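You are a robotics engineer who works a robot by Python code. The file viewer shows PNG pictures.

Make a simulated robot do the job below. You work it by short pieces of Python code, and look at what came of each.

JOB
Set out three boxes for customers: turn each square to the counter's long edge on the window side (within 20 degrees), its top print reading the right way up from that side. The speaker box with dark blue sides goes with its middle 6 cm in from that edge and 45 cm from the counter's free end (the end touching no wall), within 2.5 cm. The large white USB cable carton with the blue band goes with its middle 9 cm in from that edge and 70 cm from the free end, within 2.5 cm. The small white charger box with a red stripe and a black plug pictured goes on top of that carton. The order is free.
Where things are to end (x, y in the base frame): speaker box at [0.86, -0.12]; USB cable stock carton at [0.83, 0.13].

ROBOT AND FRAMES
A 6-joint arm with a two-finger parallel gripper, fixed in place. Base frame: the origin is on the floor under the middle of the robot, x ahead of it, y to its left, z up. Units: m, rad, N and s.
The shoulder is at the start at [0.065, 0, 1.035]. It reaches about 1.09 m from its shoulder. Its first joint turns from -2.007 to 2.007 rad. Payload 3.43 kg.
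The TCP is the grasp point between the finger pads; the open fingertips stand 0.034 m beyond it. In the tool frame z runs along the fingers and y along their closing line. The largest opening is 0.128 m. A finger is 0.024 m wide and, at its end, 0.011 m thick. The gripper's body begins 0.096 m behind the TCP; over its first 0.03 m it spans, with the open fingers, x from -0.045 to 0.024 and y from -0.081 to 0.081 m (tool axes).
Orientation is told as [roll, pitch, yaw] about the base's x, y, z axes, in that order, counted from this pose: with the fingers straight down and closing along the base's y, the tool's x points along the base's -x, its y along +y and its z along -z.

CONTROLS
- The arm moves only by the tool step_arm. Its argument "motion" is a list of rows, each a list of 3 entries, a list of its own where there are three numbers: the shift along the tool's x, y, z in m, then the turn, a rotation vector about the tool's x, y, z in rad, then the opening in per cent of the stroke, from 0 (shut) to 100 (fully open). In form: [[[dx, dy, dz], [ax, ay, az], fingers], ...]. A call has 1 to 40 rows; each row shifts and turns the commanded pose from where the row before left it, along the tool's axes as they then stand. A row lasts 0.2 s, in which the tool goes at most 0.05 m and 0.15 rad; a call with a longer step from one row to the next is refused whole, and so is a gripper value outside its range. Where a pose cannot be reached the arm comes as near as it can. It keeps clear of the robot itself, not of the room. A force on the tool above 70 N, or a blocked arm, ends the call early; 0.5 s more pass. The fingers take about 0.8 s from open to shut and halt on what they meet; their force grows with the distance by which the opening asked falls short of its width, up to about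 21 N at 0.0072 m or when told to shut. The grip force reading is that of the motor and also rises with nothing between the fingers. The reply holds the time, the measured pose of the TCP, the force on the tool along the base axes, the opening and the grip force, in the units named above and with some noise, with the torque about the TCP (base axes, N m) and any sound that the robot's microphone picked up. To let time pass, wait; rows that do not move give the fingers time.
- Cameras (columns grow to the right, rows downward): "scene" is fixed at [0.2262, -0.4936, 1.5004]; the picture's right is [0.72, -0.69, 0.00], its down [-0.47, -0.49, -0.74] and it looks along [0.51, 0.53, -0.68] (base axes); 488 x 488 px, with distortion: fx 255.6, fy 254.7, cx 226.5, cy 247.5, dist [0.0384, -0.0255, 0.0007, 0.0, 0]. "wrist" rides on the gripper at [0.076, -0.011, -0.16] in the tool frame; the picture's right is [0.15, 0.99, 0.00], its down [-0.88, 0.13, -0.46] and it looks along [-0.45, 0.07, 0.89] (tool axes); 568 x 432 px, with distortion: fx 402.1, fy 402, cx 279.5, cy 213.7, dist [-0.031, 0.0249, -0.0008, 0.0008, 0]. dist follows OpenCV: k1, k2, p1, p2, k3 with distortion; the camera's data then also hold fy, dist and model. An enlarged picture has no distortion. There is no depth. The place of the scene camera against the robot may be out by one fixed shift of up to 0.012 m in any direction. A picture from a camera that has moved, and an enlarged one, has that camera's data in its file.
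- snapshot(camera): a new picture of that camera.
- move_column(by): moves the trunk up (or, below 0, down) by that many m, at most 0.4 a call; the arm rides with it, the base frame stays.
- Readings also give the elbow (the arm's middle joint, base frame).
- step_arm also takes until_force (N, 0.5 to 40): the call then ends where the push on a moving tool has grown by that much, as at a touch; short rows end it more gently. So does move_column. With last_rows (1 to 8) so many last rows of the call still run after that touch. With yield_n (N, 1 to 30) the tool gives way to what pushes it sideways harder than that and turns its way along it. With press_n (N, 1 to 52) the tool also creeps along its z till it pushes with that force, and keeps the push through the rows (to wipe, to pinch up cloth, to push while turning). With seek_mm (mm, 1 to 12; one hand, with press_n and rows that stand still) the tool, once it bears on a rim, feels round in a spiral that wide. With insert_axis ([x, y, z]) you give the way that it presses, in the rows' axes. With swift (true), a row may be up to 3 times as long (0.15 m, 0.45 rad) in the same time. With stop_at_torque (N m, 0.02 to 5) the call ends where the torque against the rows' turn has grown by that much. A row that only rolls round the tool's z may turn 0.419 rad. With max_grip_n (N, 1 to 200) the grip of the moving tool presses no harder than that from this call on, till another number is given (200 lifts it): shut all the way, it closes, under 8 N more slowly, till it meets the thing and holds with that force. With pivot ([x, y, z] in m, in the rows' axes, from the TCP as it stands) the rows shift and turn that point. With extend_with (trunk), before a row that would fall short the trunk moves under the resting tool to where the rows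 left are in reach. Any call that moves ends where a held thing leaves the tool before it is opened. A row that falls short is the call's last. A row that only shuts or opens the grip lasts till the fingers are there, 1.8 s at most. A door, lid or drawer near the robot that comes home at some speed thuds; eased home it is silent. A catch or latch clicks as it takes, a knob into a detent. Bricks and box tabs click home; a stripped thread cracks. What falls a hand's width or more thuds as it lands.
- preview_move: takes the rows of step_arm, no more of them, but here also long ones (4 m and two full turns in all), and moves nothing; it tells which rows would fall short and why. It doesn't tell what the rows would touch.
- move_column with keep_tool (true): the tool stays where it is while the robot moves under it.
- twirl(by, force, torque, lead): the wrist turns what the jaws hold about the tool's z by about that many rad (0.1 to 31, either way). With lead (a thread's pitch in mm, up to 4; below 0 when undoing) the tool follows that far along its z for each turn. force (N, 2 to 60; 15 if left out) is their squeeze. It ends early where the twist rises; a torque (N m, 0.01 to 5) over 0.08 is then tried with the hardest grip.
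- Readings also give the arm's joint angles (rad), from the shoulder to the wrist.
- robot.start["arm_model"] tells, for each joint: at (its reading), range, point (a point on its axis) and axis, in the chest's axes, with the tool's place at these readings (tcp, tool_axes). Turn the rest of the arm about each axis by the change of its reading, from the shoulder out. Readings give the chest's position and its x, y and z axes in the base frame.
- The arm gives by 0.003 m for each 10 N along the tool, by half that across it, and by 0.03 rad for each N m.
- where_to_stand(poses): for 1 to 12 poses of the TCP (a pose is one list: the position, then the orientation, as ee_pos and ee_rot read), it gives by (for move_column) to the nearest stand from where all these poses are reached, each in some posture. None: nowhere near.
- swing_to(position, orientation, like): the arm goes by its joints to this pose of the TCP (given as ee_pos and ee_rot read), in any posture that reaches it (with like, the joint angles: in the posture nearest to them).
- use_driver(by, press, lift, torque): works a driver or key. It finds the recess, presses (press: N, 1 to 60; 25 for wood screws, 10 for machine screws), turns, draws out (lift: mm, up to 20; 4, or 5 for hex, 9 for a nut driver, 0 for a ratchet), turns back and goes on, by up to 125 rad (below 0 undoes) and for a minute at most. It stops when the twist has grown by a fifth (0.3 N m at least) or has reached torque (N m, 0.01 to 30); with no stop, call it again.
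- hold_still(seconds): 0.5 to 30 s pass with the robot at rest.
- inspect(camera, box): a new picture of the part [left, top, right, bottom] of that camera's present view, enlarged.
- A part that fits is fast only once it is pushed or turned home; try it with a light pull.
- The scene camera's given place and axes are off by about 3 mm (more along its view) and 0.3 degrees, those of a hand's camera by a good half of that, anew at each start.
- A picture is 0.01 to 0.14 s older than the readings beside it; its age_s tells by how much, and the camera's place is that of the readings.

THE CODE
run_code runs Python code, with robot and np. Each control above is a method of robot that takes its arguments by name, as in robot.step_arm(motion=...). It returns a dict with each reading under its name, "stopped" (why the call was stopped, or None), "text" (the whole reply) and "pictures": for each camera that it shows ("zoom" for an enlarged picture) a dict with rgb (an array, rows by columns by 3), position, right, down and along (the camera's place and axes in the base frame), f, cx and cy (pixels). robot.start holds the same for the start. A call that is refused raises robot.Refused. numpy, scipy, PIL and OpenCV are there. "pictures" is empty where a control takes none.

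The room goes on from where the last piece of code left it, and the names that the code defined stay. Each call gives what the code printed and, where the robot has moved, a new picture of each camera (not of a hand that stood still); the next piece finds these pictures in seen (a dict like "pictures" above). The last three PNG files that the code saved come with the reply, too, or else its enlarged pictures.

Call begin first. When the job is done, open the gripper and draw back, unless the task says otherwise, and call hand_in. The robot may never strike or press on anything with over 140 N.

Request:
begin()

```text
The code runs in /workdir/runs/start0.
time: 0.0
ee_pos: [0.3956, 0.3376, 1.0249]
ee_rot: [-0.001, -0.001, -0.001]
wrist_force: [0.1, -1.1, 0.7]
moment: [0.02, 0.0, 0.05]
grip_width: 0.1281
grip_force: 0.0
joint angles: [-0.796, 0.11, 0.0, 1.977, 0.0, 1.054, 0.796]
elbow: [0.1267, 0.0619, 1.4464]
trunk travel left (down, up): [-0.55, 0.24]
chest position: [0.0648, -0.001, 1.0349]
chest axes: [[1.0, 0.0, 0.0], [0.0, 1.0, -0.0001], [0.0, 0.0001, 1.0]]
at 0 s; pictures: scene, wrist
```

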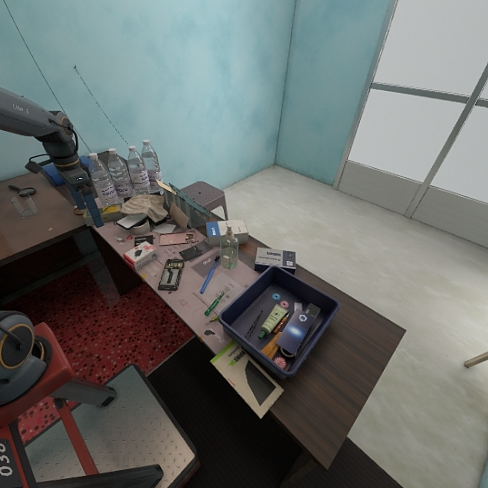

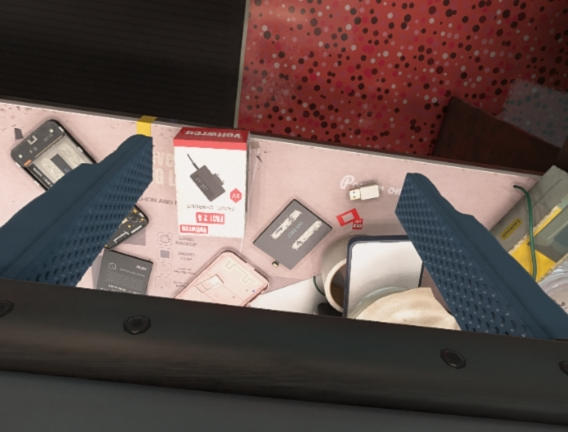

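```python
import numpy as np, cv2
from PIL import Image
print(robot.start.keys())
print({k:v for k,v in robot.start['pictures']['scene'].items() if k!='rgb'})
print({k:v for k,v in robot.start['pictures']['wrist'].items() if k!='rgb'})
print(robot.start['arm_model'])
r=robot.inspect(camera='scene',box=[190,200,310,320]); Image.fromarray(r['pictures']['zoom']['rgb']).save('a.png')
print(r['text']); print({k:(v if k!='rgb' else v.shape) for k,v in r['pictures']['zoom'].items()})
r=robot.inspect(camera='scene',box=[100,170,250,320]); Image.fromarray(r['pictures']['zoom']['rgb']).save('b.png')
r=robot.inspect(camera='scene',box=[170,220,420,470]); Image.fromarray(r['pictures']['zoom']['rgb']).save('c.png')
```

```text
dict_keys(['stopped', 'text', 'time', 'ee_pos', 'ee_rot', 'wrist_force', 'moment', 'grip_width', 'grip_force', 'joint angles', 'elbow', 'trunk travel left (down, up)', 'chest position', 'chest axes', 'pictures', 'arm_model'])
{'position': array([ 0.2262, -0.4936,  1.5004]), 'right': array([ 0.719, -0.695,  0.   ]), 'down': array([-0.47  , -0.4861, -0.7367]), 'along': array([ 0.5121,  0.5297, -0.6762]), 'f': 255.6, 'cx': 226.5, 'cy': 247.5, 'fy': 254.7, 'dist': array([ 0.0384, -0.0255,  0.0007,  0.    ,  0.    ]), 'model': 'radial', 'age_s': 0.091}
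{'position': array([0.3203, 0.3268, 1.1833]), 'right': array([-1.461e-01,  9.892e-01, -3.000e-04]), 'down': array([0.8812, 0.1303, 0.4544]), 'along': array([ 0.4496,  0.0661, -0.8908]), 'f': 402.1, 'cx': 279.5, 'cy': 213.7, 'fy': 402.0, 'dist': array([-0.031 ,  0.0249, -0.0008,  0.0008,  0.    ]), 'model': 'radial', 'age_s': 0.087}
{'at': [-0.79517, 0.11013, 0.0, 1.97798, 0.0, 1.05348, 0.79517], 'range': [[-1.95477, 1.95477], [-0.31416, 2.70526], [0.0, 0.0], [0.03491, 2.56563], [-2.86234, 2.86234], [-2.00713, 2.00713], [-3.00197, 3.00197]], 'point': [[0.0, -0.0001, -0.0999], [0.0, -0.0001, 0.0001], [0.0097, 0.0098, 0.1253], [0.0609, 0.062, 0.413], [0.1569, 0.1599, 0.3823], [0.3307, 0.3371, 0.2411], [0.3307, 0.3372, 0.1711]], 'axis': [[0.0, 0.0001, -1.0], [-0.714, 0.7001, 0.0], [0.0, 0.0, 0.0], [-0.714, 0.7001, 0.0], [0.6086, 0.6207, -0.4944], [-0.714, 0.7001, 0.0], [0.0001, 0.0001, -1.0]], 'slides': [False, False, False, False, False, False, False], 'tcp': [0.3307, 0.3372, -0.0099], 'tool_axes': [[-1.0, 0.0, -0.0001], [0.0, 1.0, 0.0001], [0.0001, 0.0001, -1.0]]}
4.06 times; it has an f, cx and cy of its own
{'position': array([ 0.2262, -0.4936,  1.5004]), 'right': array([ 0.719, -0.695,  0.   ]), 'down': array([-0.47  , -0.4861, -0.7367]), 'along': array([ 0.5121,  0.5297, -0.6762]), 'f': 1038.8, 'cx': 149.1, 'cy': 193.4, 'age_s': 0.091, 'rgb': (488, 488, 3)}
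at 0 s; pictures: a.png, b.png, c.png
```

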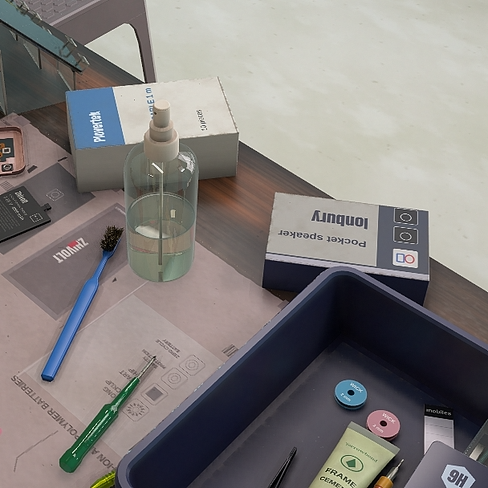

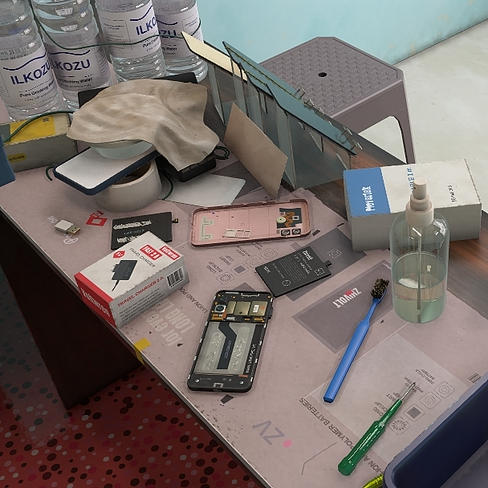

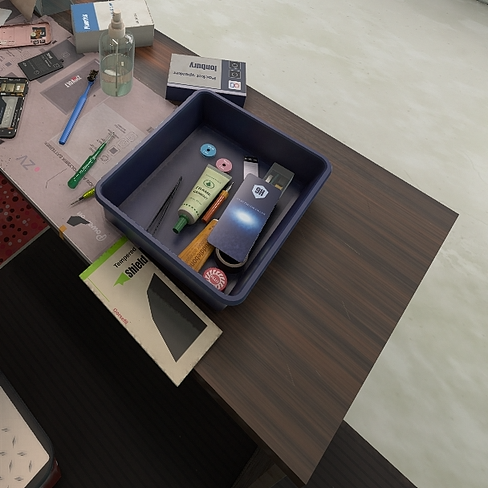

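```python
from scipy.spatial.transform import Rotation as Rot
np.set_printoptions(precision=4,suppress=True)
def Kof(p): return np.array([[p['f'],0,p['cx']],[0,p.get('fy',p['f']),p['cy']],[0,0,1.]])
def Rof(p):
    M=np.array([p['right'],p['down'],p['along']]).T
    u,s,vt=np.linalg.svd(M); return u@vt
def ray(p,uv):
    d=p.get('dist',np.zeros(5))
    n=cv2.undistortPoints(np.array([[uv]],float),Kof(p),np.array(d,float))[0,0]
    v=Rof(p)@np.array([n[0],n[1],1.]); return np.array(p['position']),v/np.linalg.norm(v)
def onz(p,uv,z):
    o,v=ray(p,uv); return o+v*(z-o[2])/v[2]
def proj(p,P):
    P=np.atleast_2d(P).astype(float); c=(P-p['position'])@Rof(p)
    return cv2.projectPoints(c,np.zeros(3),np.zeros(3),Kof(p),np.array(p.get('dist',np.zeros(5)),float))[0][:,0]
def tri(*obs):
    A=np.zeros((3,3));b=np.zeros(3);rs=[]
    for p,uv in obs:
        o,v=ray(p,uv);M=np.eye(3)-np.outer(v,v);A+=M;b+=M@o;rs.append((o,M))
    X=np.linalg.solve(A,b); return X,[round(float(np.linalg.norm(M@(X-o))),4) for o,M in rs]
S0=robot.start['pictures']['scene'];W0=robot.start['pictures']['wrist']
Za=robot.inspect(camera='scene',box=[190,200,310,320])['pictures']['zoom']
Zb=robot.inspect(camera='scene',box=[100,170,250,320])['pictures']['zoom']
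Zc=robot.inspect(camera='scene',box=[170,220,420,470])['pictures']['zoom']
print(tri((Zb,(142,345)),(W0,(146,119))))
print('usb',tri((Zb,(66,227)),(W0,(364,192))))
print('sd',tri((Zb,(97,219)),(W0,(350,218))))
print('charger corner',tri((Zb,(74,275)),(W0,(248,142))), tri((Zb,(108,301)),(W0,(174,139))),tri((Zb,(183,255)),(W0,(178,234))),tri((Zb,(149,231)),(W0,(243,238))))
for z in (0.74,0.76,0.78,0.80):
    print(z,[onz(Zc,uv,z) for uv in [(459,213),(305,483),(160,33)]])
```

```text
(array([0.4491, 0.1984, 0.7493]), [0.0027, 0.0027])
usb (array([0.4885, 0.4497, 0.7603]), [0.0031, 0.0031])
sd (array([0.5284, 0.4433, 0.7539]), [0.0017, 0.0017])
charger corner (array([0.4392, 0.313 , 0.7964]), [0.0019, 0.0019]) (array([0.4457, 0.2409, 0.7997]), [0.0019, 0.0019]) (array([0.5526, 0.2483, 0.8001]), [0.002, 0.002]) (array([0.5474, 0.3195, 0.7987]), [0.0025, 0.0025])
0.74 [array([ 0.9465, -0.5832,  0.74  ]), array([ 0.4519, -0.5841,  0.74  ]), array([0.9353, 0.0743, 0.74  ])]
0.76 [array([ 0.9276, -0.5808,  0.76  ]), array([ 0.446 , -0.5817,  0.76  ]), array([0.9167, 0.0593, 0.76  ])]
0.78 [array([ 0.9086, -0.5785,  0.78  ]), array([ 0.4401, -0.5793,  0.78  ]), array([0.898 , 0.0444, 0.78  ])]
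0.8 [array([ 0.8897, -0.5761,  0.8   ]), array([ 0.4341, -0.577 ,  0.8   ]), array([0.8794, 0.0294, 0.8   ])]
at 0 s; pictures: 005_zoom.png, 006_zoom.png, 007_zoom.png
```

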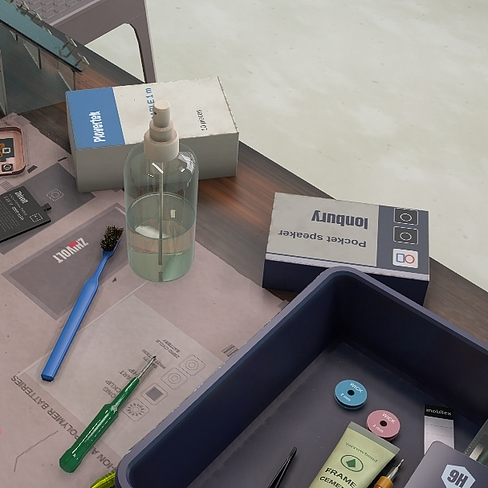

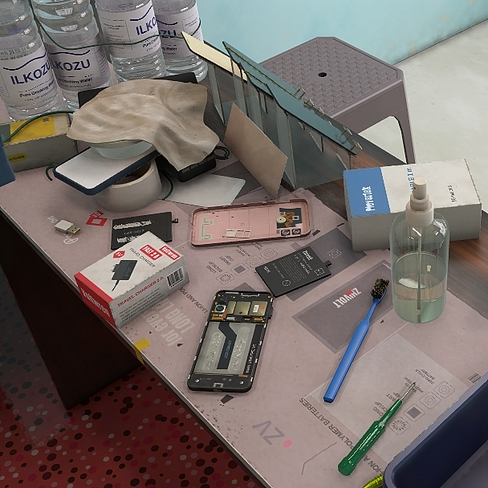

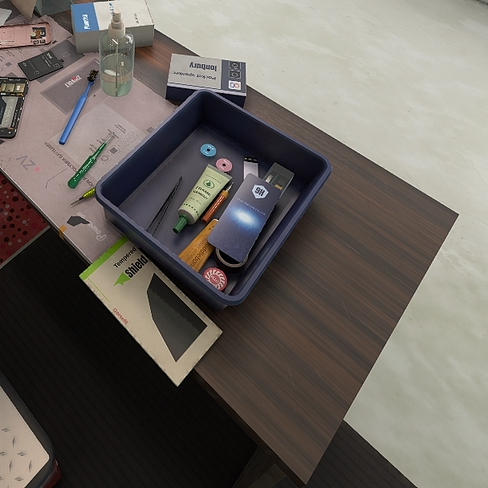

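```python
R0=np.diag([-1.,1,-1])
def RofE(e): return Rot.from_euler('xyz',e).as_matrix()@R0
def EofR(R): return Rot.from_matrix(R@R0.T).as_euler('xyz')
last={'r':robot.start}
GRIP=[100]
def rows_to(p0,Ra,p1,Rb,g,step=0.04,astep=0.12,nmin=1):
    rv=Rot.from_matrix(Ra.T@Rb).as_rotvec()
    n=max(nmin,int(np.ceil(np.linalg.norm(p1-p0)/step)),int(np.ceil(np.linalg.norm(rv)/astep)))
    rows=[];R=Ra.copy();dR=Rot.from_rotvec(rv/n).as_matrix()
    for i in range(n):
        rows.append([list(map(float,R.T@((p1-p0)/n))),list(map(float,rv/n)),g]);R=R@dR
    return rows
def cur():
    r=last['r'];return np.array(r['ee_pos'],float),RofE(r['ee_rot'])
def show(r):
    print('pos',r['ee_pos'],'rot',np.round(np.degrees(r['ee_rot']),1),'F',r['wrist_force'],'M',r.get('moment'),'w',r['grip_width'],'gf',r['grip_force'],'q',r['joint angles'],'stop',r['stopped'])
    for l in r['text'].split('\n'):
        if any(k in l.lower() for k in ('sound','short','thud','heard','click')): print('  !!',l)
def plan(pos=None,rot=None,g=None,step=0.04,astep=0.12):
    p0,Ra=cur()
    p1=p0 if pos is None else np.array(pos,float)
    Rb=Ra if rot is None else (RofE(np.radians(rot)) if np.ndim(rot)==1 else rot)
    return rows_to(p0,Ra,p1,Rb,GRIP[0] if g is None else g,step,astep)
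def go(pos=None,rot=None,g=None,step=0.04,astep=0.12,still=1,**kw):
    rows=plan(pos,rot,g,step,astep)
    if g is not None: GRIP[0]=g
    rows+= [[[0,0,0],[0,0,0],GRIP[0]]]*still
    while rows:
        r=robot.step_arm(motion=rows[:40],**kw);rows=rows[40:];last['r']=r
        if r['stopped']: break
    show(r);return r
def pv(pos=None,rot=None):
    print(robot.preview_move(motion=plan(pos,rot)[:40])['text'])
def snap(c='wrist'): return robot.snapshot(camera=c)['pictures'][c]
def zoom(c,box,name=None):
    p=robot.inspect(camera=c,box=box)['pictures']['zoom']
    if name: Image.fromarray(p['rgb']).save(name)
    return p
go([0.40,0.33,1.08],[0,0,0])
pv([0.76,0.1,1.08],[0,0,0])
r=go([0.76,0.1,1.08],[0,0,0]);print(r['text'])
```

```text
pos [0.3987, 0.3284, 1.0805] rot [ 0.1 -0.1 -0.1] F [0.7, 0.1, 0.2] M [0.03, -0.02, 0.03] w 0.1281 gf 0.0 q [-0.777, 0.056, 0.0, 1.902, 0.0, 1.182, 0.777] stop None
every row is in reach
pos [0.763, 0.1007, 1.0786] rot [-0.1  0.1 -0.1] F [0.1, -0.5, 0.4] M [0.02, 0.0, 0.03] w 0.1281 gf 0.0 q [-0.145, 0.639, 0.0, 1.072, 0.002, 1.433, 0.143] stop None
time: 3.7
ee_pos: [0.763, 0.1007, 1.0786]
ee_rot: [-0.001, 0.001, -0.001]
wrist_force: [0.1, -0.5, 0.4]
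moment: [0.02, 0.0, 0.03]
grip_width: 0.1281
grip_force: 0.0
joint angles: [-0.145, 0.639, 0.0, 1.072, 0.002, 1.433, 0.143]
elbow: [0.3431, 0.0384, 1.3473]
joints allow a turn about the tool's z of: [2.793, -3.142]
trunk travel left (down, up): [-0.55, 0.24]
chest position: [0.0649, -0.0011, 1.035]
chest axes: [[1.0, 0.0001, -0.0001], [-0.0001, 1.0, 0.0], [0.0001, 0.0, 1.0]]
at 4 s; pictures: scene, wrist
```

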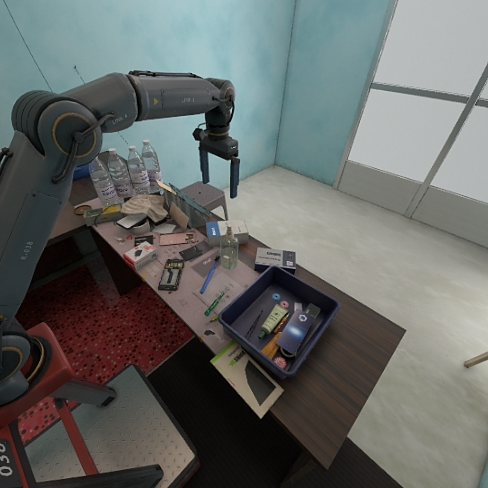

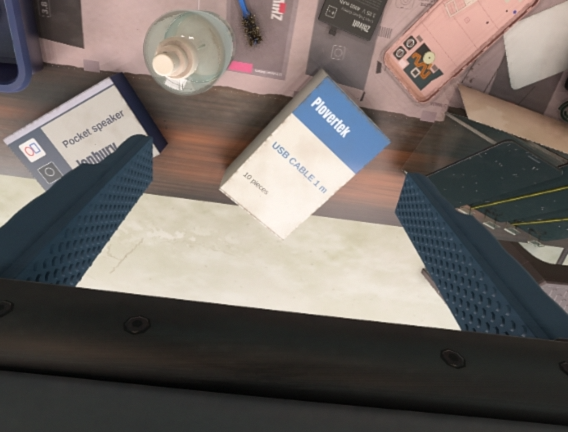

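```python
W1=snap()
Z1=zoom('wrist',[190,50,430,250],'a.png')
Zs1=zoom('scene',[195,205,265,275],'b.png')
go([0.76,-0.11,1.08],[0,0,0])
W2=snap()
Z2=zoom('wrist',[150,50,410,250],'c.png')
print(Z1['rgb'].shape,Zs1['rgb'].shape)
```

```text
pos [0.7589, -0.1088, 1.0794] rot [-0.1 -0.1 -0.1] F [-0.4, 0.4, -0.9] M [0.0, 0.03, 0.01] w 0.1281 gf 0.1 q [0.157, 0.628, 0.0, 1.091, 0.0, 1.422, -0.157] stop None
(434, 568, 3) (488, 488, 3)
at 6 s; pictures: scene, wrist, a.png, b.png, c.png
```

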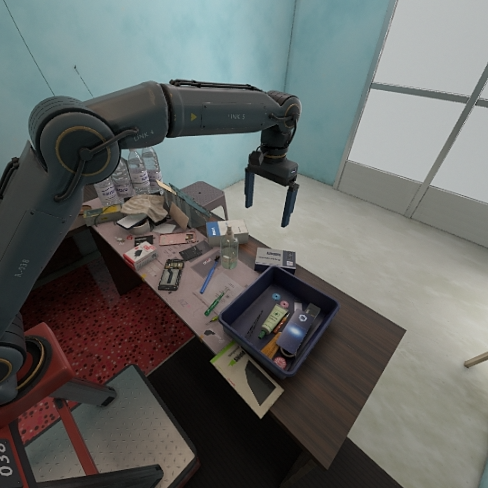

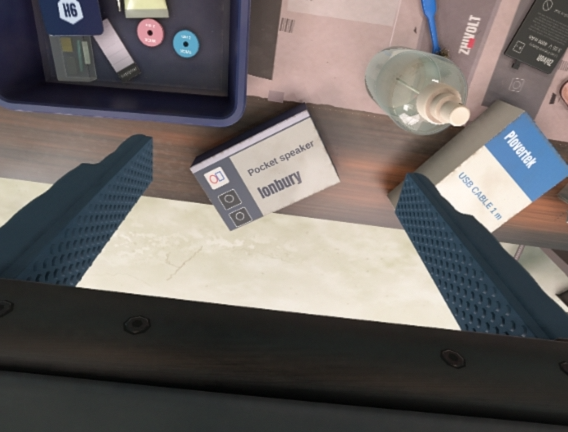

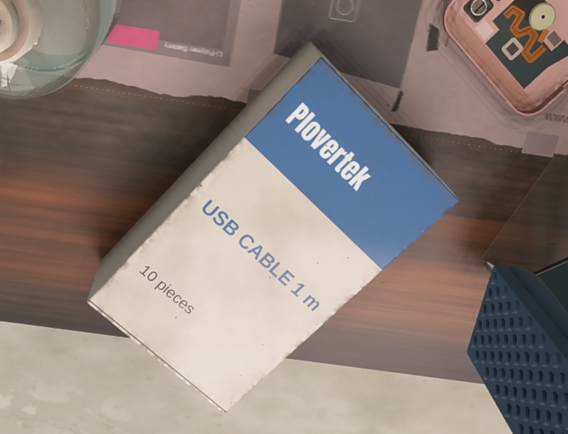

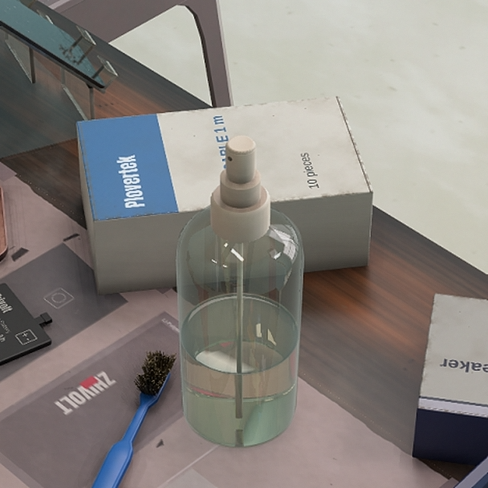

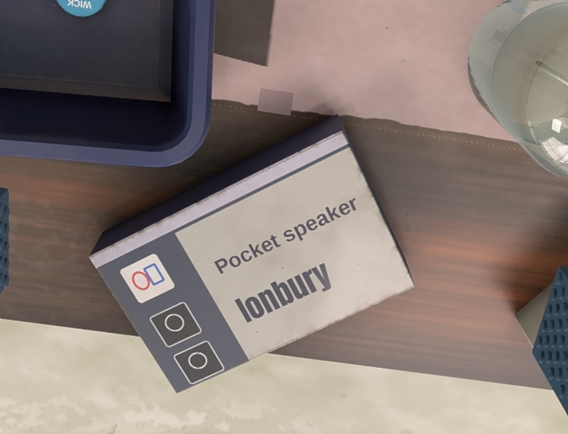

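```python
print('carton')
cz=[(321,57),(459,201),(226,412),(88,301)]
cs=[(93,221),(77,121),(337,96),(373,191)]
for a,b in zip(cz,cs): print(tri((Z1,a),(Zs1,b)))
print('wrist-wrist',tri((Z1,cz[0]),(W2,(525,111))), tri((Z1,(246,138)),(W2,(486,144))))
print('bottom',tri((Z1,(310,41)),(Zs1,(99,293))),tri((Z1,(310,41)),(W2,(499,99))))
print('speaker')
sz=[(90,258),(343,128),(414,286),(177,392)]
ss=[(429,275),(265,253),(276,192),(428,211)]
for a,b in zip(sz,ss): print(tri((Z2,a),(Za,b)))
print('ww',tri((Z2,sz[0]),(W1,(4,140))),tri((Z2,sz[1]),(W1,(109,77))))
print('bottom',tri((Z2,(338,114)),(W1,(122,72))),tri((Z2,(338,114)),(Za,(262,288))))
print('bottle top',tri((W1,(163,65)),(W2,(460,117))),tri((W1,(163,65)),(Zs1,(240,143))))
print('table', tri((W1,(240,67)),(Z1,(133,38))))
print('tape', tri((Z2,(276,101)),(W1,(91,66))))
for p,uvs in ((W2,[(30,180),(200,203),(380,224),(540,247)]),(W1,[(20,175),(200,201),(380,223)])):
    for uv in uvs: print('edge',onz(p,uv,0.755))
```

```text
carton
(array([0.7399, 0.1467, 0.8114]), [0.0004, 0.0004])
(array([0.7981, 0.2296, 0.811 ]), [0.0002, 0.0002])
(array([0.9374, 0.1315, 0.8117]), [0.0002, 0.0002])
(array([0.8802, 0.0482, 0.8127]), [0.0002, 0.0002])
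wrist-wrist (array([0.7387, 0.1452, 0.8206]), [0.0004, 0.0004]) (array([0.7787, 0.1169, 0.8234]), [0.0013, 0.0013])
bottom (array([0.7405, 0.1468, 0.7522]), [0.0001, 0.0001]) (array([0.7382, 0.1455, 0.7639]), [0.0009, 0.0009])
speaker
(array([ 0.8654, -0.2002,  0.7955]), [0.0029, 0.0029])
(array([ 0.7754, -0.078 ,  0.8   ]), [0.0028, 0.0028])
(array([ 0.8579, -0.022 ,  0.7881]), [0.0025, 0.0025])
(array([ 0.9458, -0.146 ,  0.787 ]), [0.0022, 0.0022])
ww (array([ 0.8604, -0.197 ,  0.8023]), [0.0003, 0.0003]) (array([ 0.7738, -0.0763,  0.8039]), [0.001, 0.001])
bottom (array([ 0.7744, -0.0764,  0.7652]), [0.0005, 0.0005]) (array([ 0.7789, -0.0767,  0.7476]), [0.0025, 0.0025])
bottle top (array([0.7318, 0.017 , 0.9526]), [0.0002, 0.0002]) (array([0.7329, 0.0155, 0.9468]), [0.0001, 0.0001])
table (array([0.6882, 0.0896, 1.2376]), [0.0, 0.0])
tape (array([ 0.7725, -0.1101,  0.7665]), [0.0007, 0.0007])
edge [ 0.9253 -0.4117  0.755 ]
edge [ 0.9261 -0.1902  0.755 ]
edge [0.9221 0.0545 0.755 ]
edge [0.9252 0.289  0.755 ]
edge [ 0.9246 -0.2152  0.755 ]
edge [0.9276 0.0186 0.755 ]
edge [0.9249 0.2634 0.755 ]
at 6 s; pictures: none, as the robot has not moved
```

```python
def boxfit(p,uvs,z):
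    P=np.array([onz(p,uv,z) for uv in uvs]);c=P.mean(0)
    t=(P[1]-P[0]+P[2]-P[3])/2;u=(P[3]-P[0]+P[2]-P[1])/2
    a1=np.degrees(np.arctan2(-t[0],t[1]));a2=np.degrees(np.arctan2(u[1],u[0]))
    print('corners',P[:,:2].tolist().__repr__()[:0],np.round(P[:,:2],4).tolist(),'\n centre',c,'size text-dir %.4f down-dir %.4f'%(np.linalg.norm(t),np.linalg.norm(u)),'yaw %.1f %.1f'%(a1,a2));return c
boxfit(Z1,cz,0.821);boxfit(Z2,sz,0.803)
Zbin=zoom('wrist',[150,20,290,140],'a.png')
Zbs=zoom('scene',[240,240,320,320],'b.png')
print('rack', [onz(W1,uv,0.765) for uv in [(403,168),(437,112),(445,112)]])
```

```text
corners  [[0.739, 0.1451], [0.7957, 0.2261], [0.9321, 0.1305], [0.8762, 0.0491]] 
 centre [0.8358 0.1377 0.821 ] size text-dir 0.0988 down-dir 0.1670 yaw -34.7 -35.0
corners  [[0.8598, -0.1969], [0.7729, -0.0762], [0.8504, -0.0234], [0.9345, -0.1438]] 
 centre [ 0.8544 -0.1101  0.803 ] size text-dir 0.1477 down-dir 0.0927 yaw 35.3 34.8
rack [array([0.8399, 0.2682, 0.765 ]), array([0.7665, 0.2881, 0.765 ]), array([0.7651, 0.2974, 0.765 ])]
at 6 s; pictures: a.png, b.png
```

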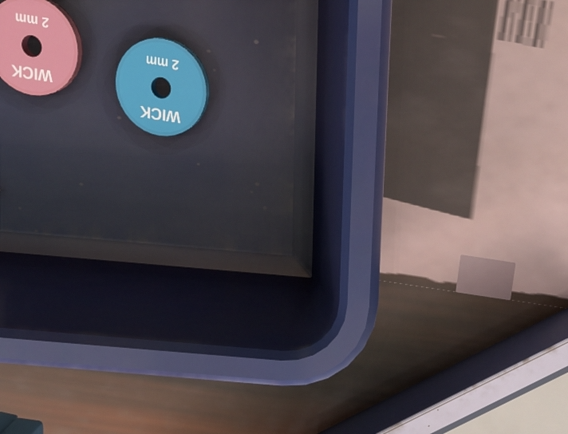

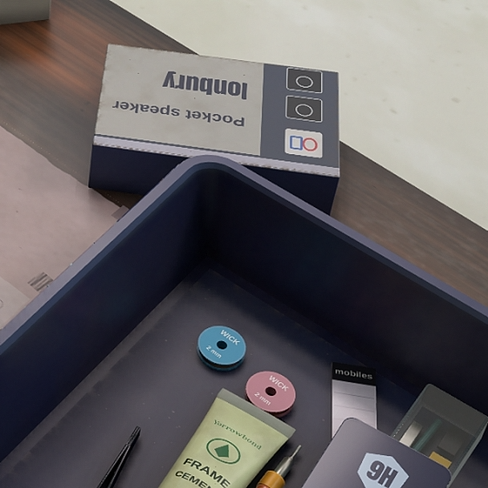

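```python
print('bin corner',tri((Zbin,(355,362)),(Zbs,(203,156))), tri((Zbin,(355,362)),(W1,(27,87))))
for uv in [(380,260),(388,50),(290,384),(20,366)]: print(onz(Zbin,uv,0.86))
go([0.76,0.05,1.08],[0,0,0])
r=go([0.836,0.138,1.06],[0,0,-35])
r=go([0.836,0.138,0.93],[0,0,-35],step=0.03)
```

```text
bin corner (array([ 0.7933, -0.1475,  0.8202]), [0.0028, 0.0028]) (array([ 0.7886, -0.1447,  0.8346]), [0.0011, 0.0011])
[ 0.754  -0.1394  0.86  ]
[ 0.7053 -0.1428  0.86  ]
[ 0.7892 -0.1594  0.86  ]
[ 0.7948 -0.23    0.86  ]
pos [0.7589, 0.0491, 1.0795] rot [-0.1 -0.1 -0.1] F [-0.7, 0.2, -0.1] M [0.01, 0.0, 0.0] w 0.1281 gf 0.0 q [-0.073, 0.611, 0.0, 1.115, -0.002, 1.415, 0.073] stop None
pos [0.8364, 0.1402, 1.0609] rot [ -0.2   0.3 -34.7] F [-0.3, -0.2, -0.7] M [0.01, -0.03, 0.01] w 0.1281 gf 0.2 q [-0.178, 0.972, 0.0, 0.518, 0.002, 1.658, 0.785] stop None
pos [0.8377, 0.1387, 0.9307] rot [  0.1   0.  -35.2] F [-0.6, -0.3, 1.0] M [-0.01, 0.03, 0.02] w 0.1281 gf 0.1 q [-0.176, 0.958, 0.0, 0.855, 0.002, 1.326, 0.791] stop None
at 10 s; pictures: scene, wrist
```

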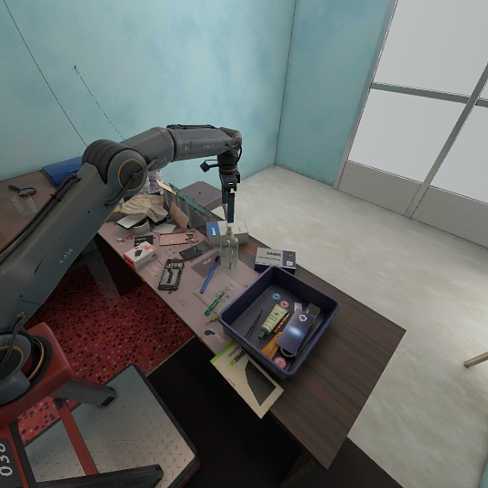

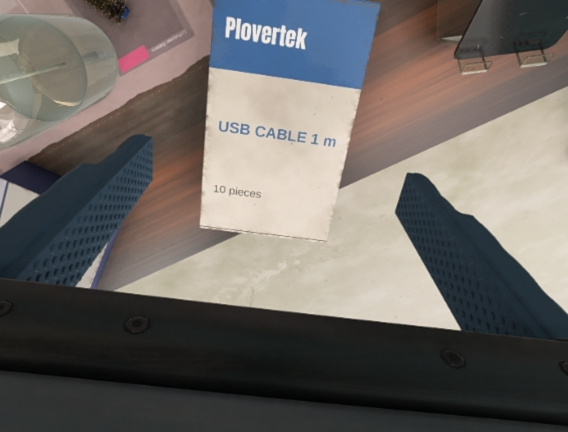

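```python
W3=snap()
for a,b in (((200,227),cz[3]),((327,241),cz[2]),((210,68),(246,138)),((361,89),(382,269))):
    print(tri((W3,a),(Z1,b)),onz(W3,a,0.821))
print(tri((W3,(210,68)),(W2,(486,144))))
p,R=cur()
print(proj(W3,[p+R@[0,0.064,0.034],p+R@[0,-0.064,0.034]]))
Zg=zoom('scene',[180,130,300,250],'a.png')
```

```text
(array([0.8813, 0.048 , 0.8096]), [0.0, 0.0]) [0.8768 0.0532 0.821 ]
(array([0.9427, 0.1322, 0.8032]), [0.0001, 0.0001]) [0.9321 0.1348 0.821 ]
(array([0.782 , 0.1179, 0.8124]), [0.0006, 0.0006]) [0.7812 0.12   0.821 ]
(array([0.842 , 0.2021, 0.8025]), [0.0011, 0.0011]) [0.8366 0.2009 0.821 ]
(array([0.78  , 0.1197, 0.8178]), [0.0014, 0.0014])
[[396.635  190.3134]
 [150.4742 156.074 ]]
at 10 s; pictures: a.png
```

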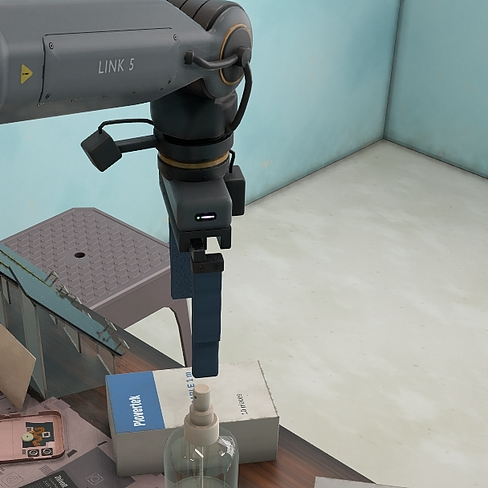

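```python
r=go([0.837,0.139,0.868],[0,0,-35],step=0.02)
r=go([0.837,0.139,0.810],[0,0,-35],step=0.01,until_force=5)
Zg=zoom('scene',[180,160,290,270],'a.png')
```

```text
pos [0.8367, 0.1389, 0.8678] rot [ -0.1   0.1 -34.6] F [0.5, -0.3, -0.7] M [-0.02, 0.01, -0.01] w 0.1281 gf 0.1 q [-0.178, 1.007, 0.0, 0.918, 0.002, 1.218, 0.782] stop None
pos [0.8374, 0.1396, 0.8537] rot [ -0.3   0.  -34.7] F [-0.6, -0.1, 1.8] M [-0.06, 0.03, 0.0] w 0.1281 gf 0.1 q [-0.178, 1.019, 0.0, 0.925, -0.002, 1.201, 0.785] stop stopped in row 3: the force on the tool changed by as much as was asked; the commanded pose now lies on the row's line, as far along as the tool got
at 13 s; pictures: scene, wrist, a.png
```

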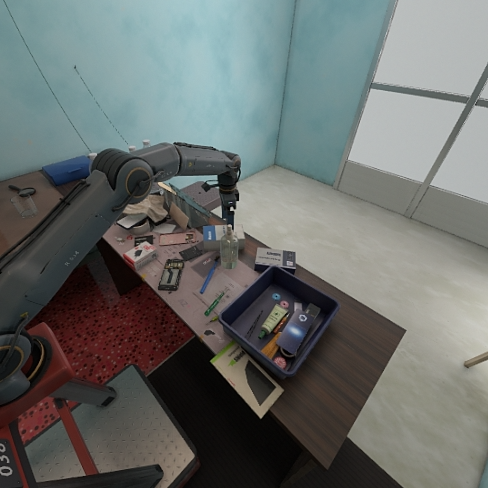

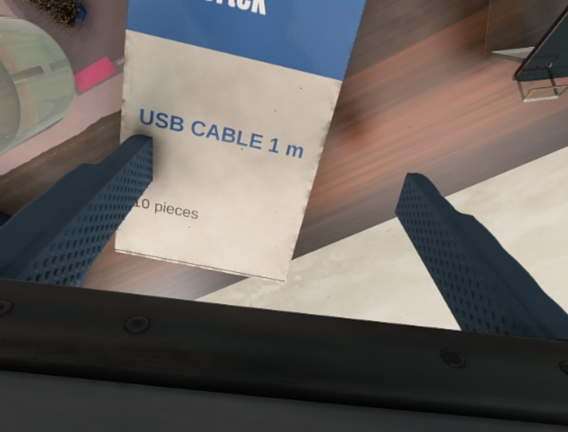

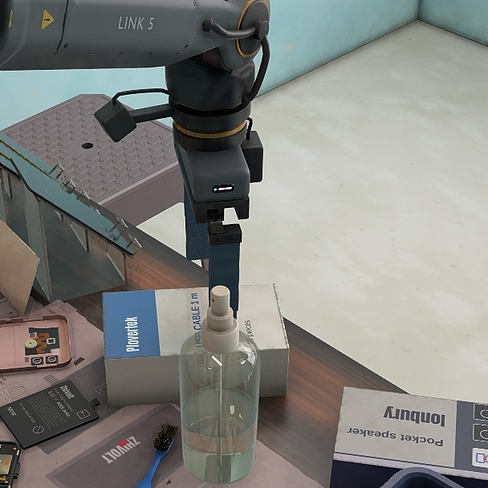

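```python
print(r['text'])
W4=snap()
r=go([0.837,0.139,0.95],[0,0,-35],step=0.02)
W5=snap()
Zs2=zoom('scene',[195,205,265,275],'a.png')
Za2=zoom('scene',[190,200,310,320],'b.png')
```

```text
time: 13.1
ee_pos: [0.8374, 0.1396, 0.8537]
ee_rot: [-0.005, 0.0, -0.605]
wrist_force: [-0.6, -0.1, 1.8]
moment: [-0.06, 0.03, 0.0]
grip_width: 0.1281
grip_force: 0.1
joint angles: [-0.178, 1.019, 0.0, 0.925, -0.002, 1.201, 0.785]
elbow: [0.4392, 0.0671, 1.2205]
joints allow a turn about the tool's z of: [2.094, -3.665]
trunk travel left (down, up): [-0.55, 0.24]
chest position: [0.0648, -0.0011, 1.0349]
chest axes: [[1.0, 0.0, 0.0], [0.0, 1.0, 0.0], [0.0, 0.0, 1.0]]
stopped in row 3: the force on the tool changed by as much as was asked; the commanded pose now lies on the row's line, as far along as the tool got
pos [0.8363, 0.1371, 0.9501] rot [  0.3  -0.2 -35.2] F [0.0, 0.1, 0.9] M [0.0, 0.0, 0.0] w 0.1281 gf 0.1 q [-0.176, 0.937, 0.0, 0.846, 0.003, 1.353, 0.791] stop None
at 14 s; pictures: scene, wrist, a.png, b.png
```

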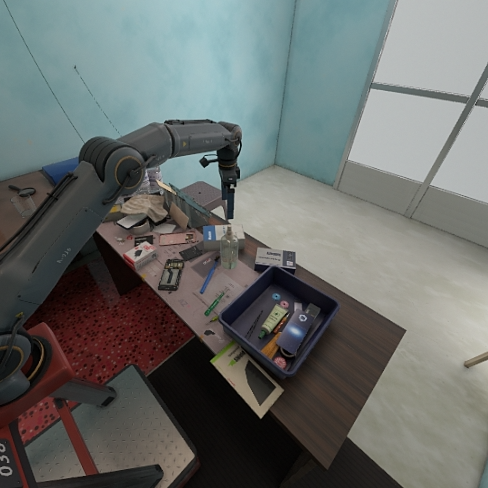

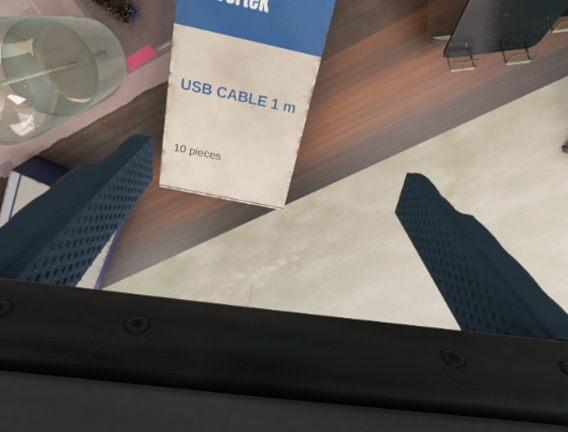

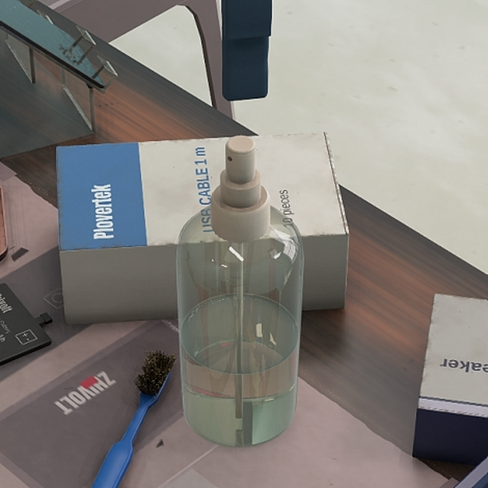

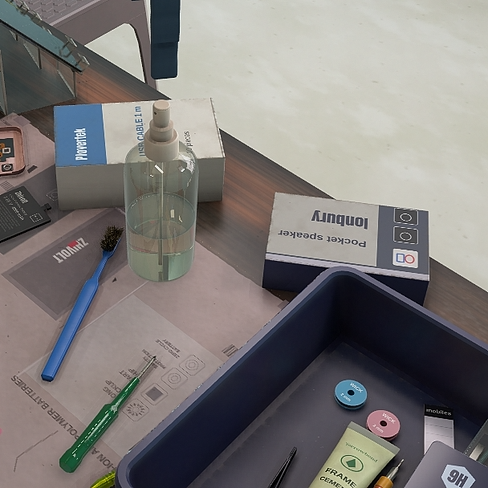

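```python
cs2=[(59,250),(56,146),(326,132),(348,233)]
# scene offset from the earlier comparison
old=np.array([onz(Zs1,uv,0.8117) for uv in cs]);new=np.array([onz(Zs2,uv,0.8117) for uv in cs2])
print(old.mean(0),new.mean(0));boxfit(Zs2,cs2,0.8117)
c=boxfit(W5,[(174,24),(322,57),(284,208),(159,186)],0.820)
b2=onz(W5,(284,208),0.82);b3=onz(W5,(159,186),0.82);m=(b2+b3)/2
u=(m-(onz(W5,(174,24),0.82)+onz(W5,(322,57),0.82))/2);u/=np.linalg.norm(u)
print('centre',m-u*0.0835)
```

```text
[0.8388 0.139  0.8117] [0.8059 0.1253 0.8117]
corners  [[0.7075, 0.1405], [0.7708, 0.2183], [0.9039, 0.1098], [0.8413, 0.0326]] 
 centre [0.8059 0.1253 0.8117] size text-dir 0.0998 down-dir 0.1719 yaw -39.1 -39.0
corners  [[0.7455, 0.109], [0.8077, 0.1868], [0.8979, 0.1132], [0.8366, 0.0347]] 
 centre [0.8219 0.1109 0.82  ] size text-dir 0.0997 down-dir 0.1170 yaw -38.3 -39.2
centre [0.8026 0.1267 0.82  ]
at 14 s; pictures: none, as the robot has not moved
```

```python
r=go([0.806,0.126,0.95],[0,0,-39],step=0.02)
r=go([0.806,0.126,0.875],[0,0,-39],step=0.015,until_force=5)
Zg=zoom('scene',[180,160,290,270],'a.png')
```

```text
pos [0.805, 0.1266, 0.9508] rot [  0.3   0.1 -39.1] F [0.8, -0.5, 0.0] M [0.03, 0.0, -0.01] w 0.1281 gf 0.0 q [-0.168, 0.827, 0.0, 1.049, 0.005, 1.264, 0.848] stop None
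pos [0.8076, 0.1271, 0.8732] rot [ -0.3   0.1 -39.1] F [-0.4, 0.0, -0.2] M [0.01, -0.02, 0.01] w 0.1281 gf 0.1 q [-0.169, 0.901, 0.0, 1.103, -0.002, 1.143, 0.852] stop None
at 19 s; pictures: scene, wrist, a.png
```

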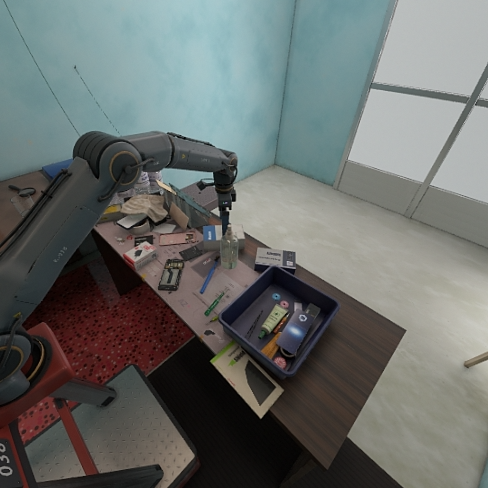

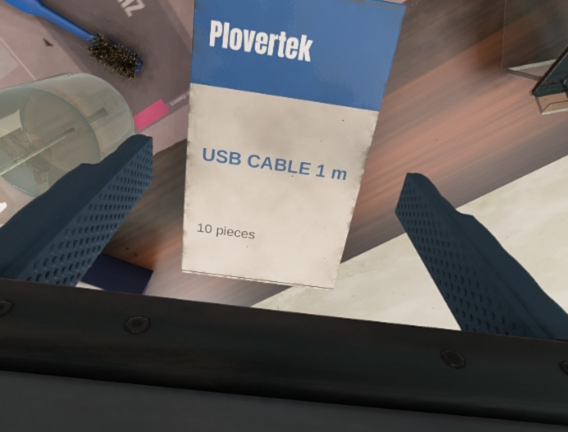

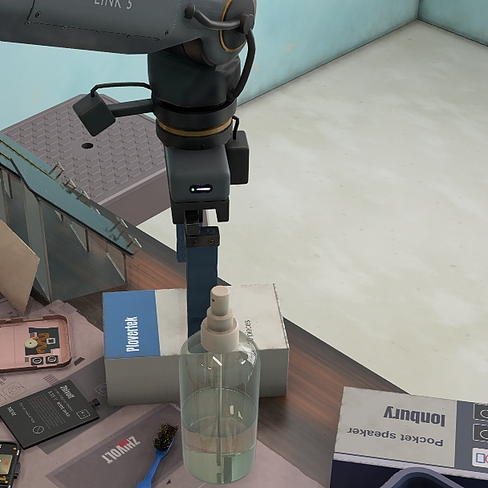

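```python
W6=snap()
boxfit(W6,[(192,83),(378,111),(334,289),(181,270)],0.820)
r=go([0.8065,0.126,0.812],[0,0,-39],step=0.01,until_force=4)
Zg=zoom('scene',[180,160,290,270],'a.png')
```

```text
corners  [[0.7473, 0.1094], [0.8087, 0.1855], [0.9006, 0.1126], [0.8375, 0.0347]] 
 centre [0.8235 0.1106 0.82  ] size text-dir 0.0989 down-dir 0.1172 yaw -39.0 -39.0
pos [0.804, 0.126, 0.8134] rot [  0.2   0.1 -39. ] F [0.5, -0.6, -0.4] M [0.0, 0.02, 0.0] w 0.1281 gf 0.0 q [-0.166, 0.958, 0.0, 1.145, 0.005, 1.037, 0.845] stop None
at 22 s; pictures: scene, wrist, a.png
```

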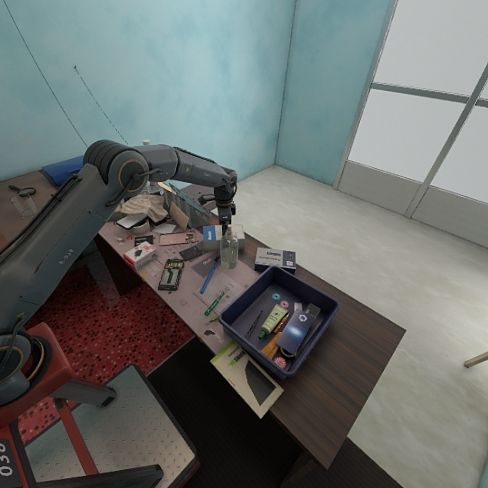

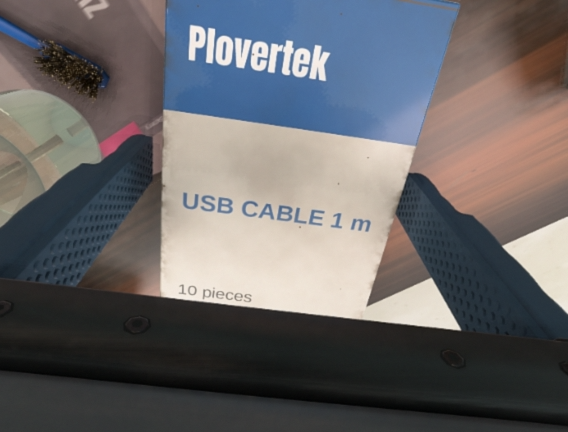

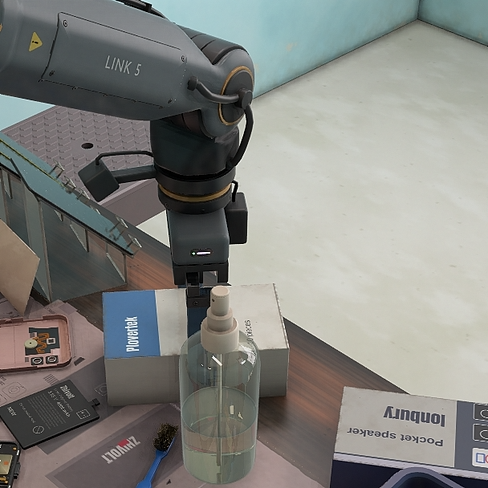

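```python
def grip(g,n=3,**kw):
    GRIP[0]=g
    r=robot.step_arm(motion=[[[0,0,0],[0,0,0],g]]*n,**kw);last['r']=r;show(r);return r
r=grip(0,4,max_grip_n=18)
p,R=cur()
r=go(p+[0.003,0.002,0.016],None,step=0.005,still=4)
Zg=zoom('scene',[180,160,290,270],'a.png')
```

```text
pos [0.8041, 0.126, 0.8132] rot [  0.1   0.1 -39. ] F [0.7, 0.3, 0.4] M [0.03, 0.2, 0.01] w 0.0987 gf 16.2 q [-0.166, 0.96, 0.0, 1.143, 0.005, 1.038, 0.845] stop None
pos [0.8084, 0.1258, 0.8289] rot [  0.1   0.1 -39. ] F [-0.3, 0.8, -3.5] M [0.04, 0.01, 0.02] w 0.0987 gf 16.6 q [-0.168, 0.949, 0.0, 1.124, 0.003, 1.068, 0.846] stop None
at 26 s; pictures: scene, wrist, a.png
```

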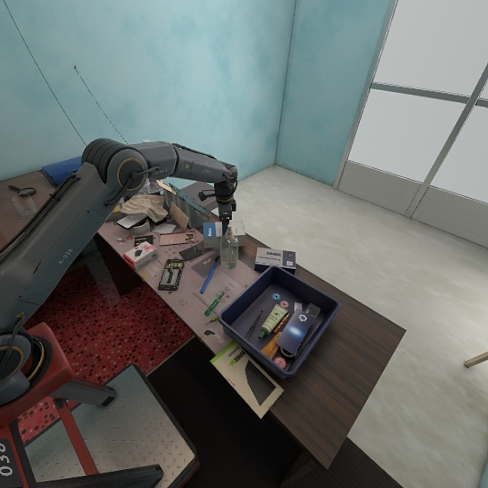

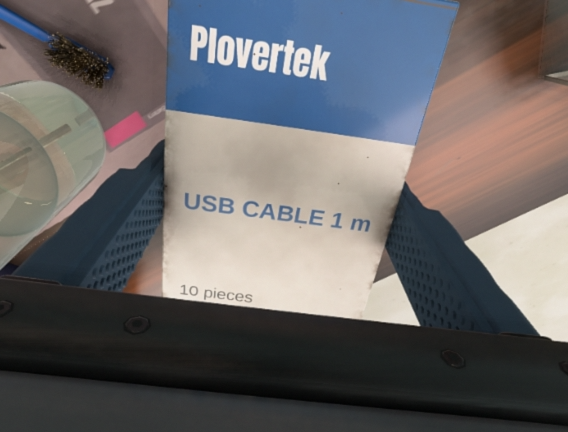

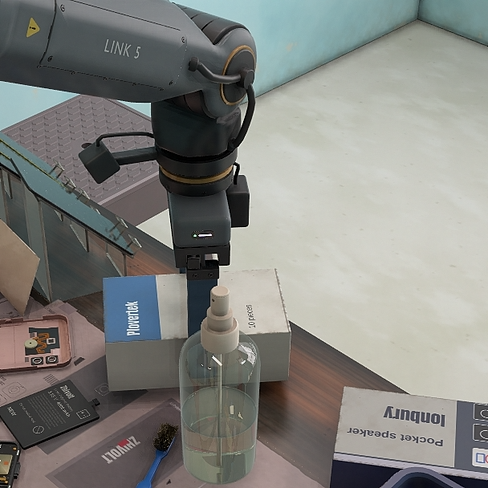

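```python
r=go([0.831,0.133,0.830],[0,0,-39],step=0.008)
r=go([0.830,0.131,0.830],[0,0,0],astep=0.06,still=2)
Zg=zoom('scene',[180,160,290,270],'a.png')
```

```text
pos [0.8305, 0.1333, 0.8319] rot [  0.1   0.1 -39. ] F [0.8, -0.4, -2.9] M [0.01, -0.02, 0.02] w 0.0987 gf 16.6 q [-0.171, 1.016, 0.0, 0.988, 0.003, 1.14, 0.85] stop None
pos [0.8305, 0.1301, 0.8279] rot [-0.3  0.1  0.2] F [-0.6, -0.7, -2.9] M [0.0, 0.0, 0.07] w 0.0987 gf 16.4 q [-0.173, 1.018, 0.0, 0.991, -0.005, 1.134, 0.171] stop None
at 30 s; pictures: scene, wrist, a.png
```

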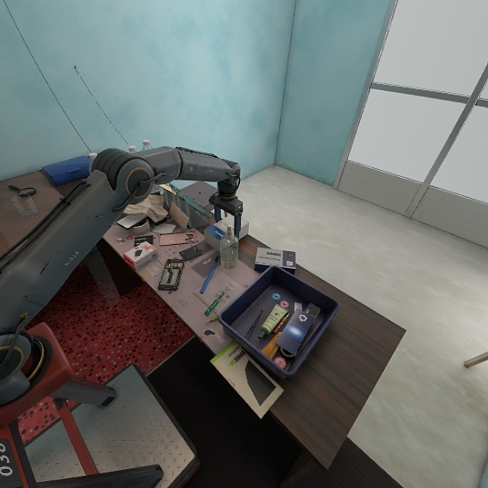

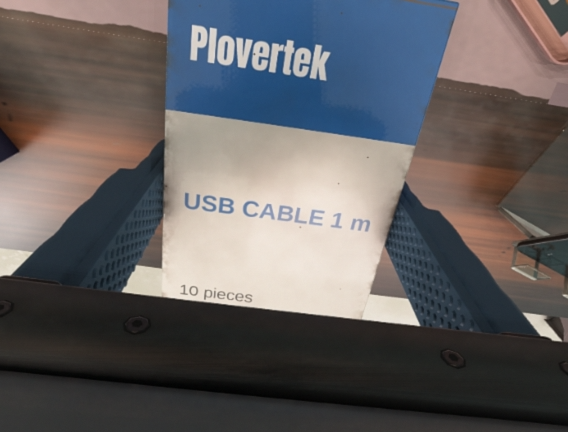

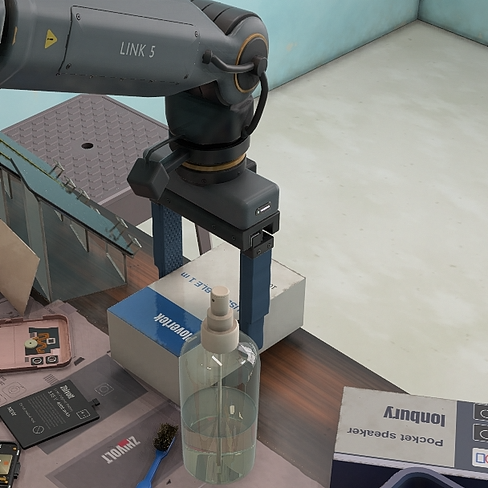

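```python
r=go([0.830,0.129,0.809],[0,0,0],step=0.003,until_force=5)
r=robot.hold_still(seconds=0.6);last['r']=r;show(r)
```

```text
pos [0.8301, 0.1302, 0.8138] rot [0.1 0.1 0. ] F [0.3, 0.3, -2.5] M [0.02, -0.06, 0.02] w 0.0987 gf 16.4 q [-0.168, 1.033, 0.0, 0.998, 0.002, 1.11, 0.168] stop stopped in row 8: the force on the tool changed by as much as was asked; the commanded pose now lies on the row's line, as far along as the tool got
pos [0.8301, 0.1302, 0.8138] rot [0.1 0.1 0. ] F [0.2, 0.4, -2.5] M [-0.04, -0.02, -0.01] w 0.0987 gf 16.4 q [-0.168, 1.033, 0.0, 0.998, 0.002, 1.11, 0.166] stop None
at 32 s; pictures: scene, wrist
```

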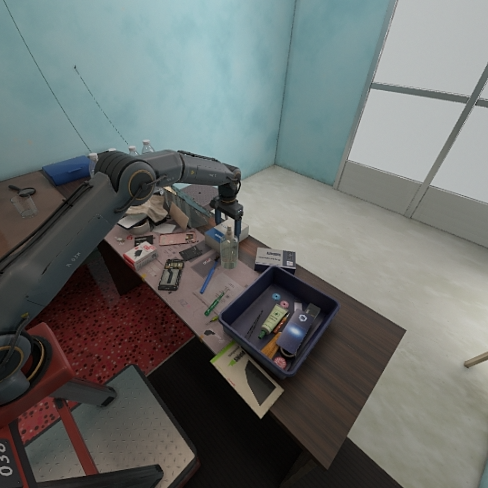

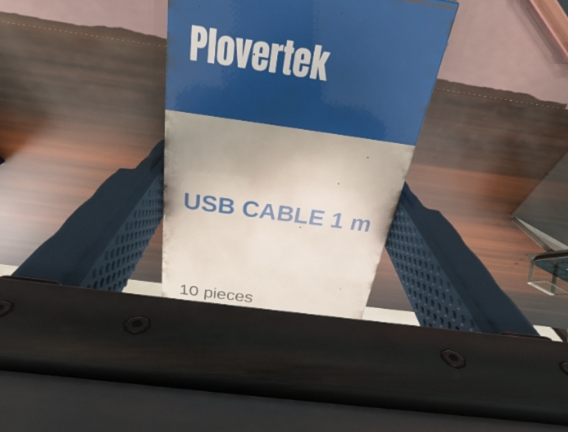

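```python
r=robot.step_arm(motion=[[[0,0,0.0012],[0,0,0],0]]+[[[0,0,0],[0,0,0],0]]*3);last['r']=r;show(r)
r=grip(100,3)
r=go([0.830,0.130,0.88],[0,0,0],step=0.012)
r=go([0.80,0.130,1.04],[0,0,0],step=0.03)
```

```text
pos [0.8303, 0.1303, 0.8138] rot [0.1 0.  0. ] F [-0.4, -0.1, 0.8] M [-0.19, -0.28, -0.03] w 0.0987 gf 16.5 q [-0.168, 1.035, 0.0, 0.997, 0.002, 1.11, 0.168] stop None
pos [0.8306, 0.1297, 0.8126] rot [0.1 0.  0. ] F [0.4, 0.6, 0.9] M [-0.01, 0.01, -0.01] w 0.1276 gf 0.0 q [-0.169, 1.037, 0.0, 0.997, 0.002, 1.108, 0.168] stop None
pos [0.829, 0.131, 0.8799] rot [0.1 0.  0. ] F [0.2, 0.3, -0.6] M [-0.01, -0.03, 0.01] w 0.1276 gf 0.1 q [-0.169, 0.962, 0.0, 0.974, 0.002, 1.206, 0.169] stop None
pos [0.801, 0.1293, 1.0395] rot [0.1 0.  0. ] F [0.3, -0.3, 0.0] M [-0.02, -0.01, 0.02] w 0.1276 gf 0.1 q [-0.175, 0.784, 0.0, 0.913, 0.002, 1.443, 0.175] stop None
at 38 s; pictures: scene, wrist
```

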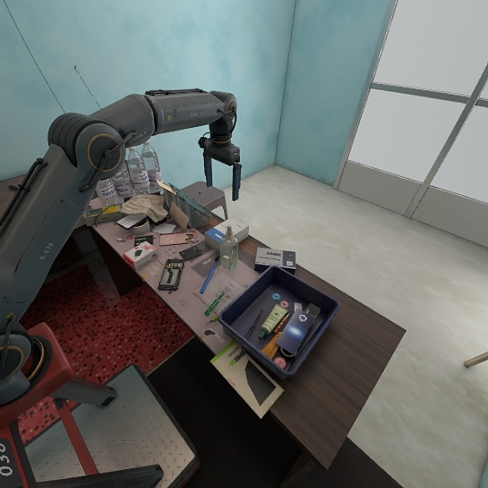

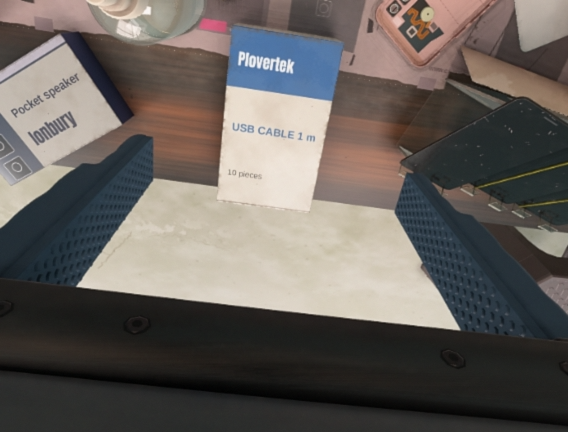

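```python
W7=snap()
boxfit(W7,[(232,27),(342,43),(309,212),(218,200)],0.820)
p,R=cur()
def ontool(P,uv,x,pose):
    p,R=pose;o,v=ray(P,uv);o=R.T@(o-p);v=R.T@v;return o+v*(x-o[0])/v[0]
for uv in [(407,174),(417,173),(428,180),(441,197),(455,211),(472,215),(500,245),(530,278),(565,322),(460,300)]: print(uv,ontool(W7,uv,0.012,(p,R)))
r=go([0.80,0.0,1.06],[0,0,0])
r=go([0.83,-0.13,1.02],[0,0,0])
W8=snap()
```

```text
corners  [[0.7479, 0.0821], [0.7468, 0.1781], [0.9136, 0.1789], [0.9134, 0.0828]] 
 centre [0.8304 0.1305 0.82  ] size text-dir 0.0961 down-dir 0.1662 yaw 0.3 0.3
(407, 174) [0.012  0.0613 0.0205]
(417, 173) [0.012  0.0673 0.0241]
(428, 180) [0.012  0.0702 0.0162]
(441, 197) [ 0.012   0.0694 -0.0031]
(455, 211) [ 0.012   0.0705 -0.0161]
(472, 215) [ 0.012   0.0768 -0.0178]
(500, 245) [ 0.012   0.077  -0.0404]
(530, 278) [ 0.012   0.0768 -0.0596]
(565, 322) [ 0.012   0.075  -0.0791]
(460, 300) [ 0.012   0.0481 -0.0749]
pos [0.8003, 0.0021, 1.0608] rot [-0.3  0.   0.1] F [0.8, -0.4, 0.2] M [-0.03, 0.04, -0.01] w 0.1276 gf 0.0 q [-0.003, 0.74, 0.0, 0.942, -0.005, 1.459, 0.003] stop None
pos [0.8304, -0.1309, 1.0204] rot [-0.1  0.2  0.1] F [-0.5, 0.0, 0.3] M [0.0, 0.01, 0.01] w 0.1276 gf 0.0 q [0.169, 0.902, 0.0, 0.745, -0.002, 1.496, -0.169] stop None
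at 41 s; pictures: scene, wrist
```

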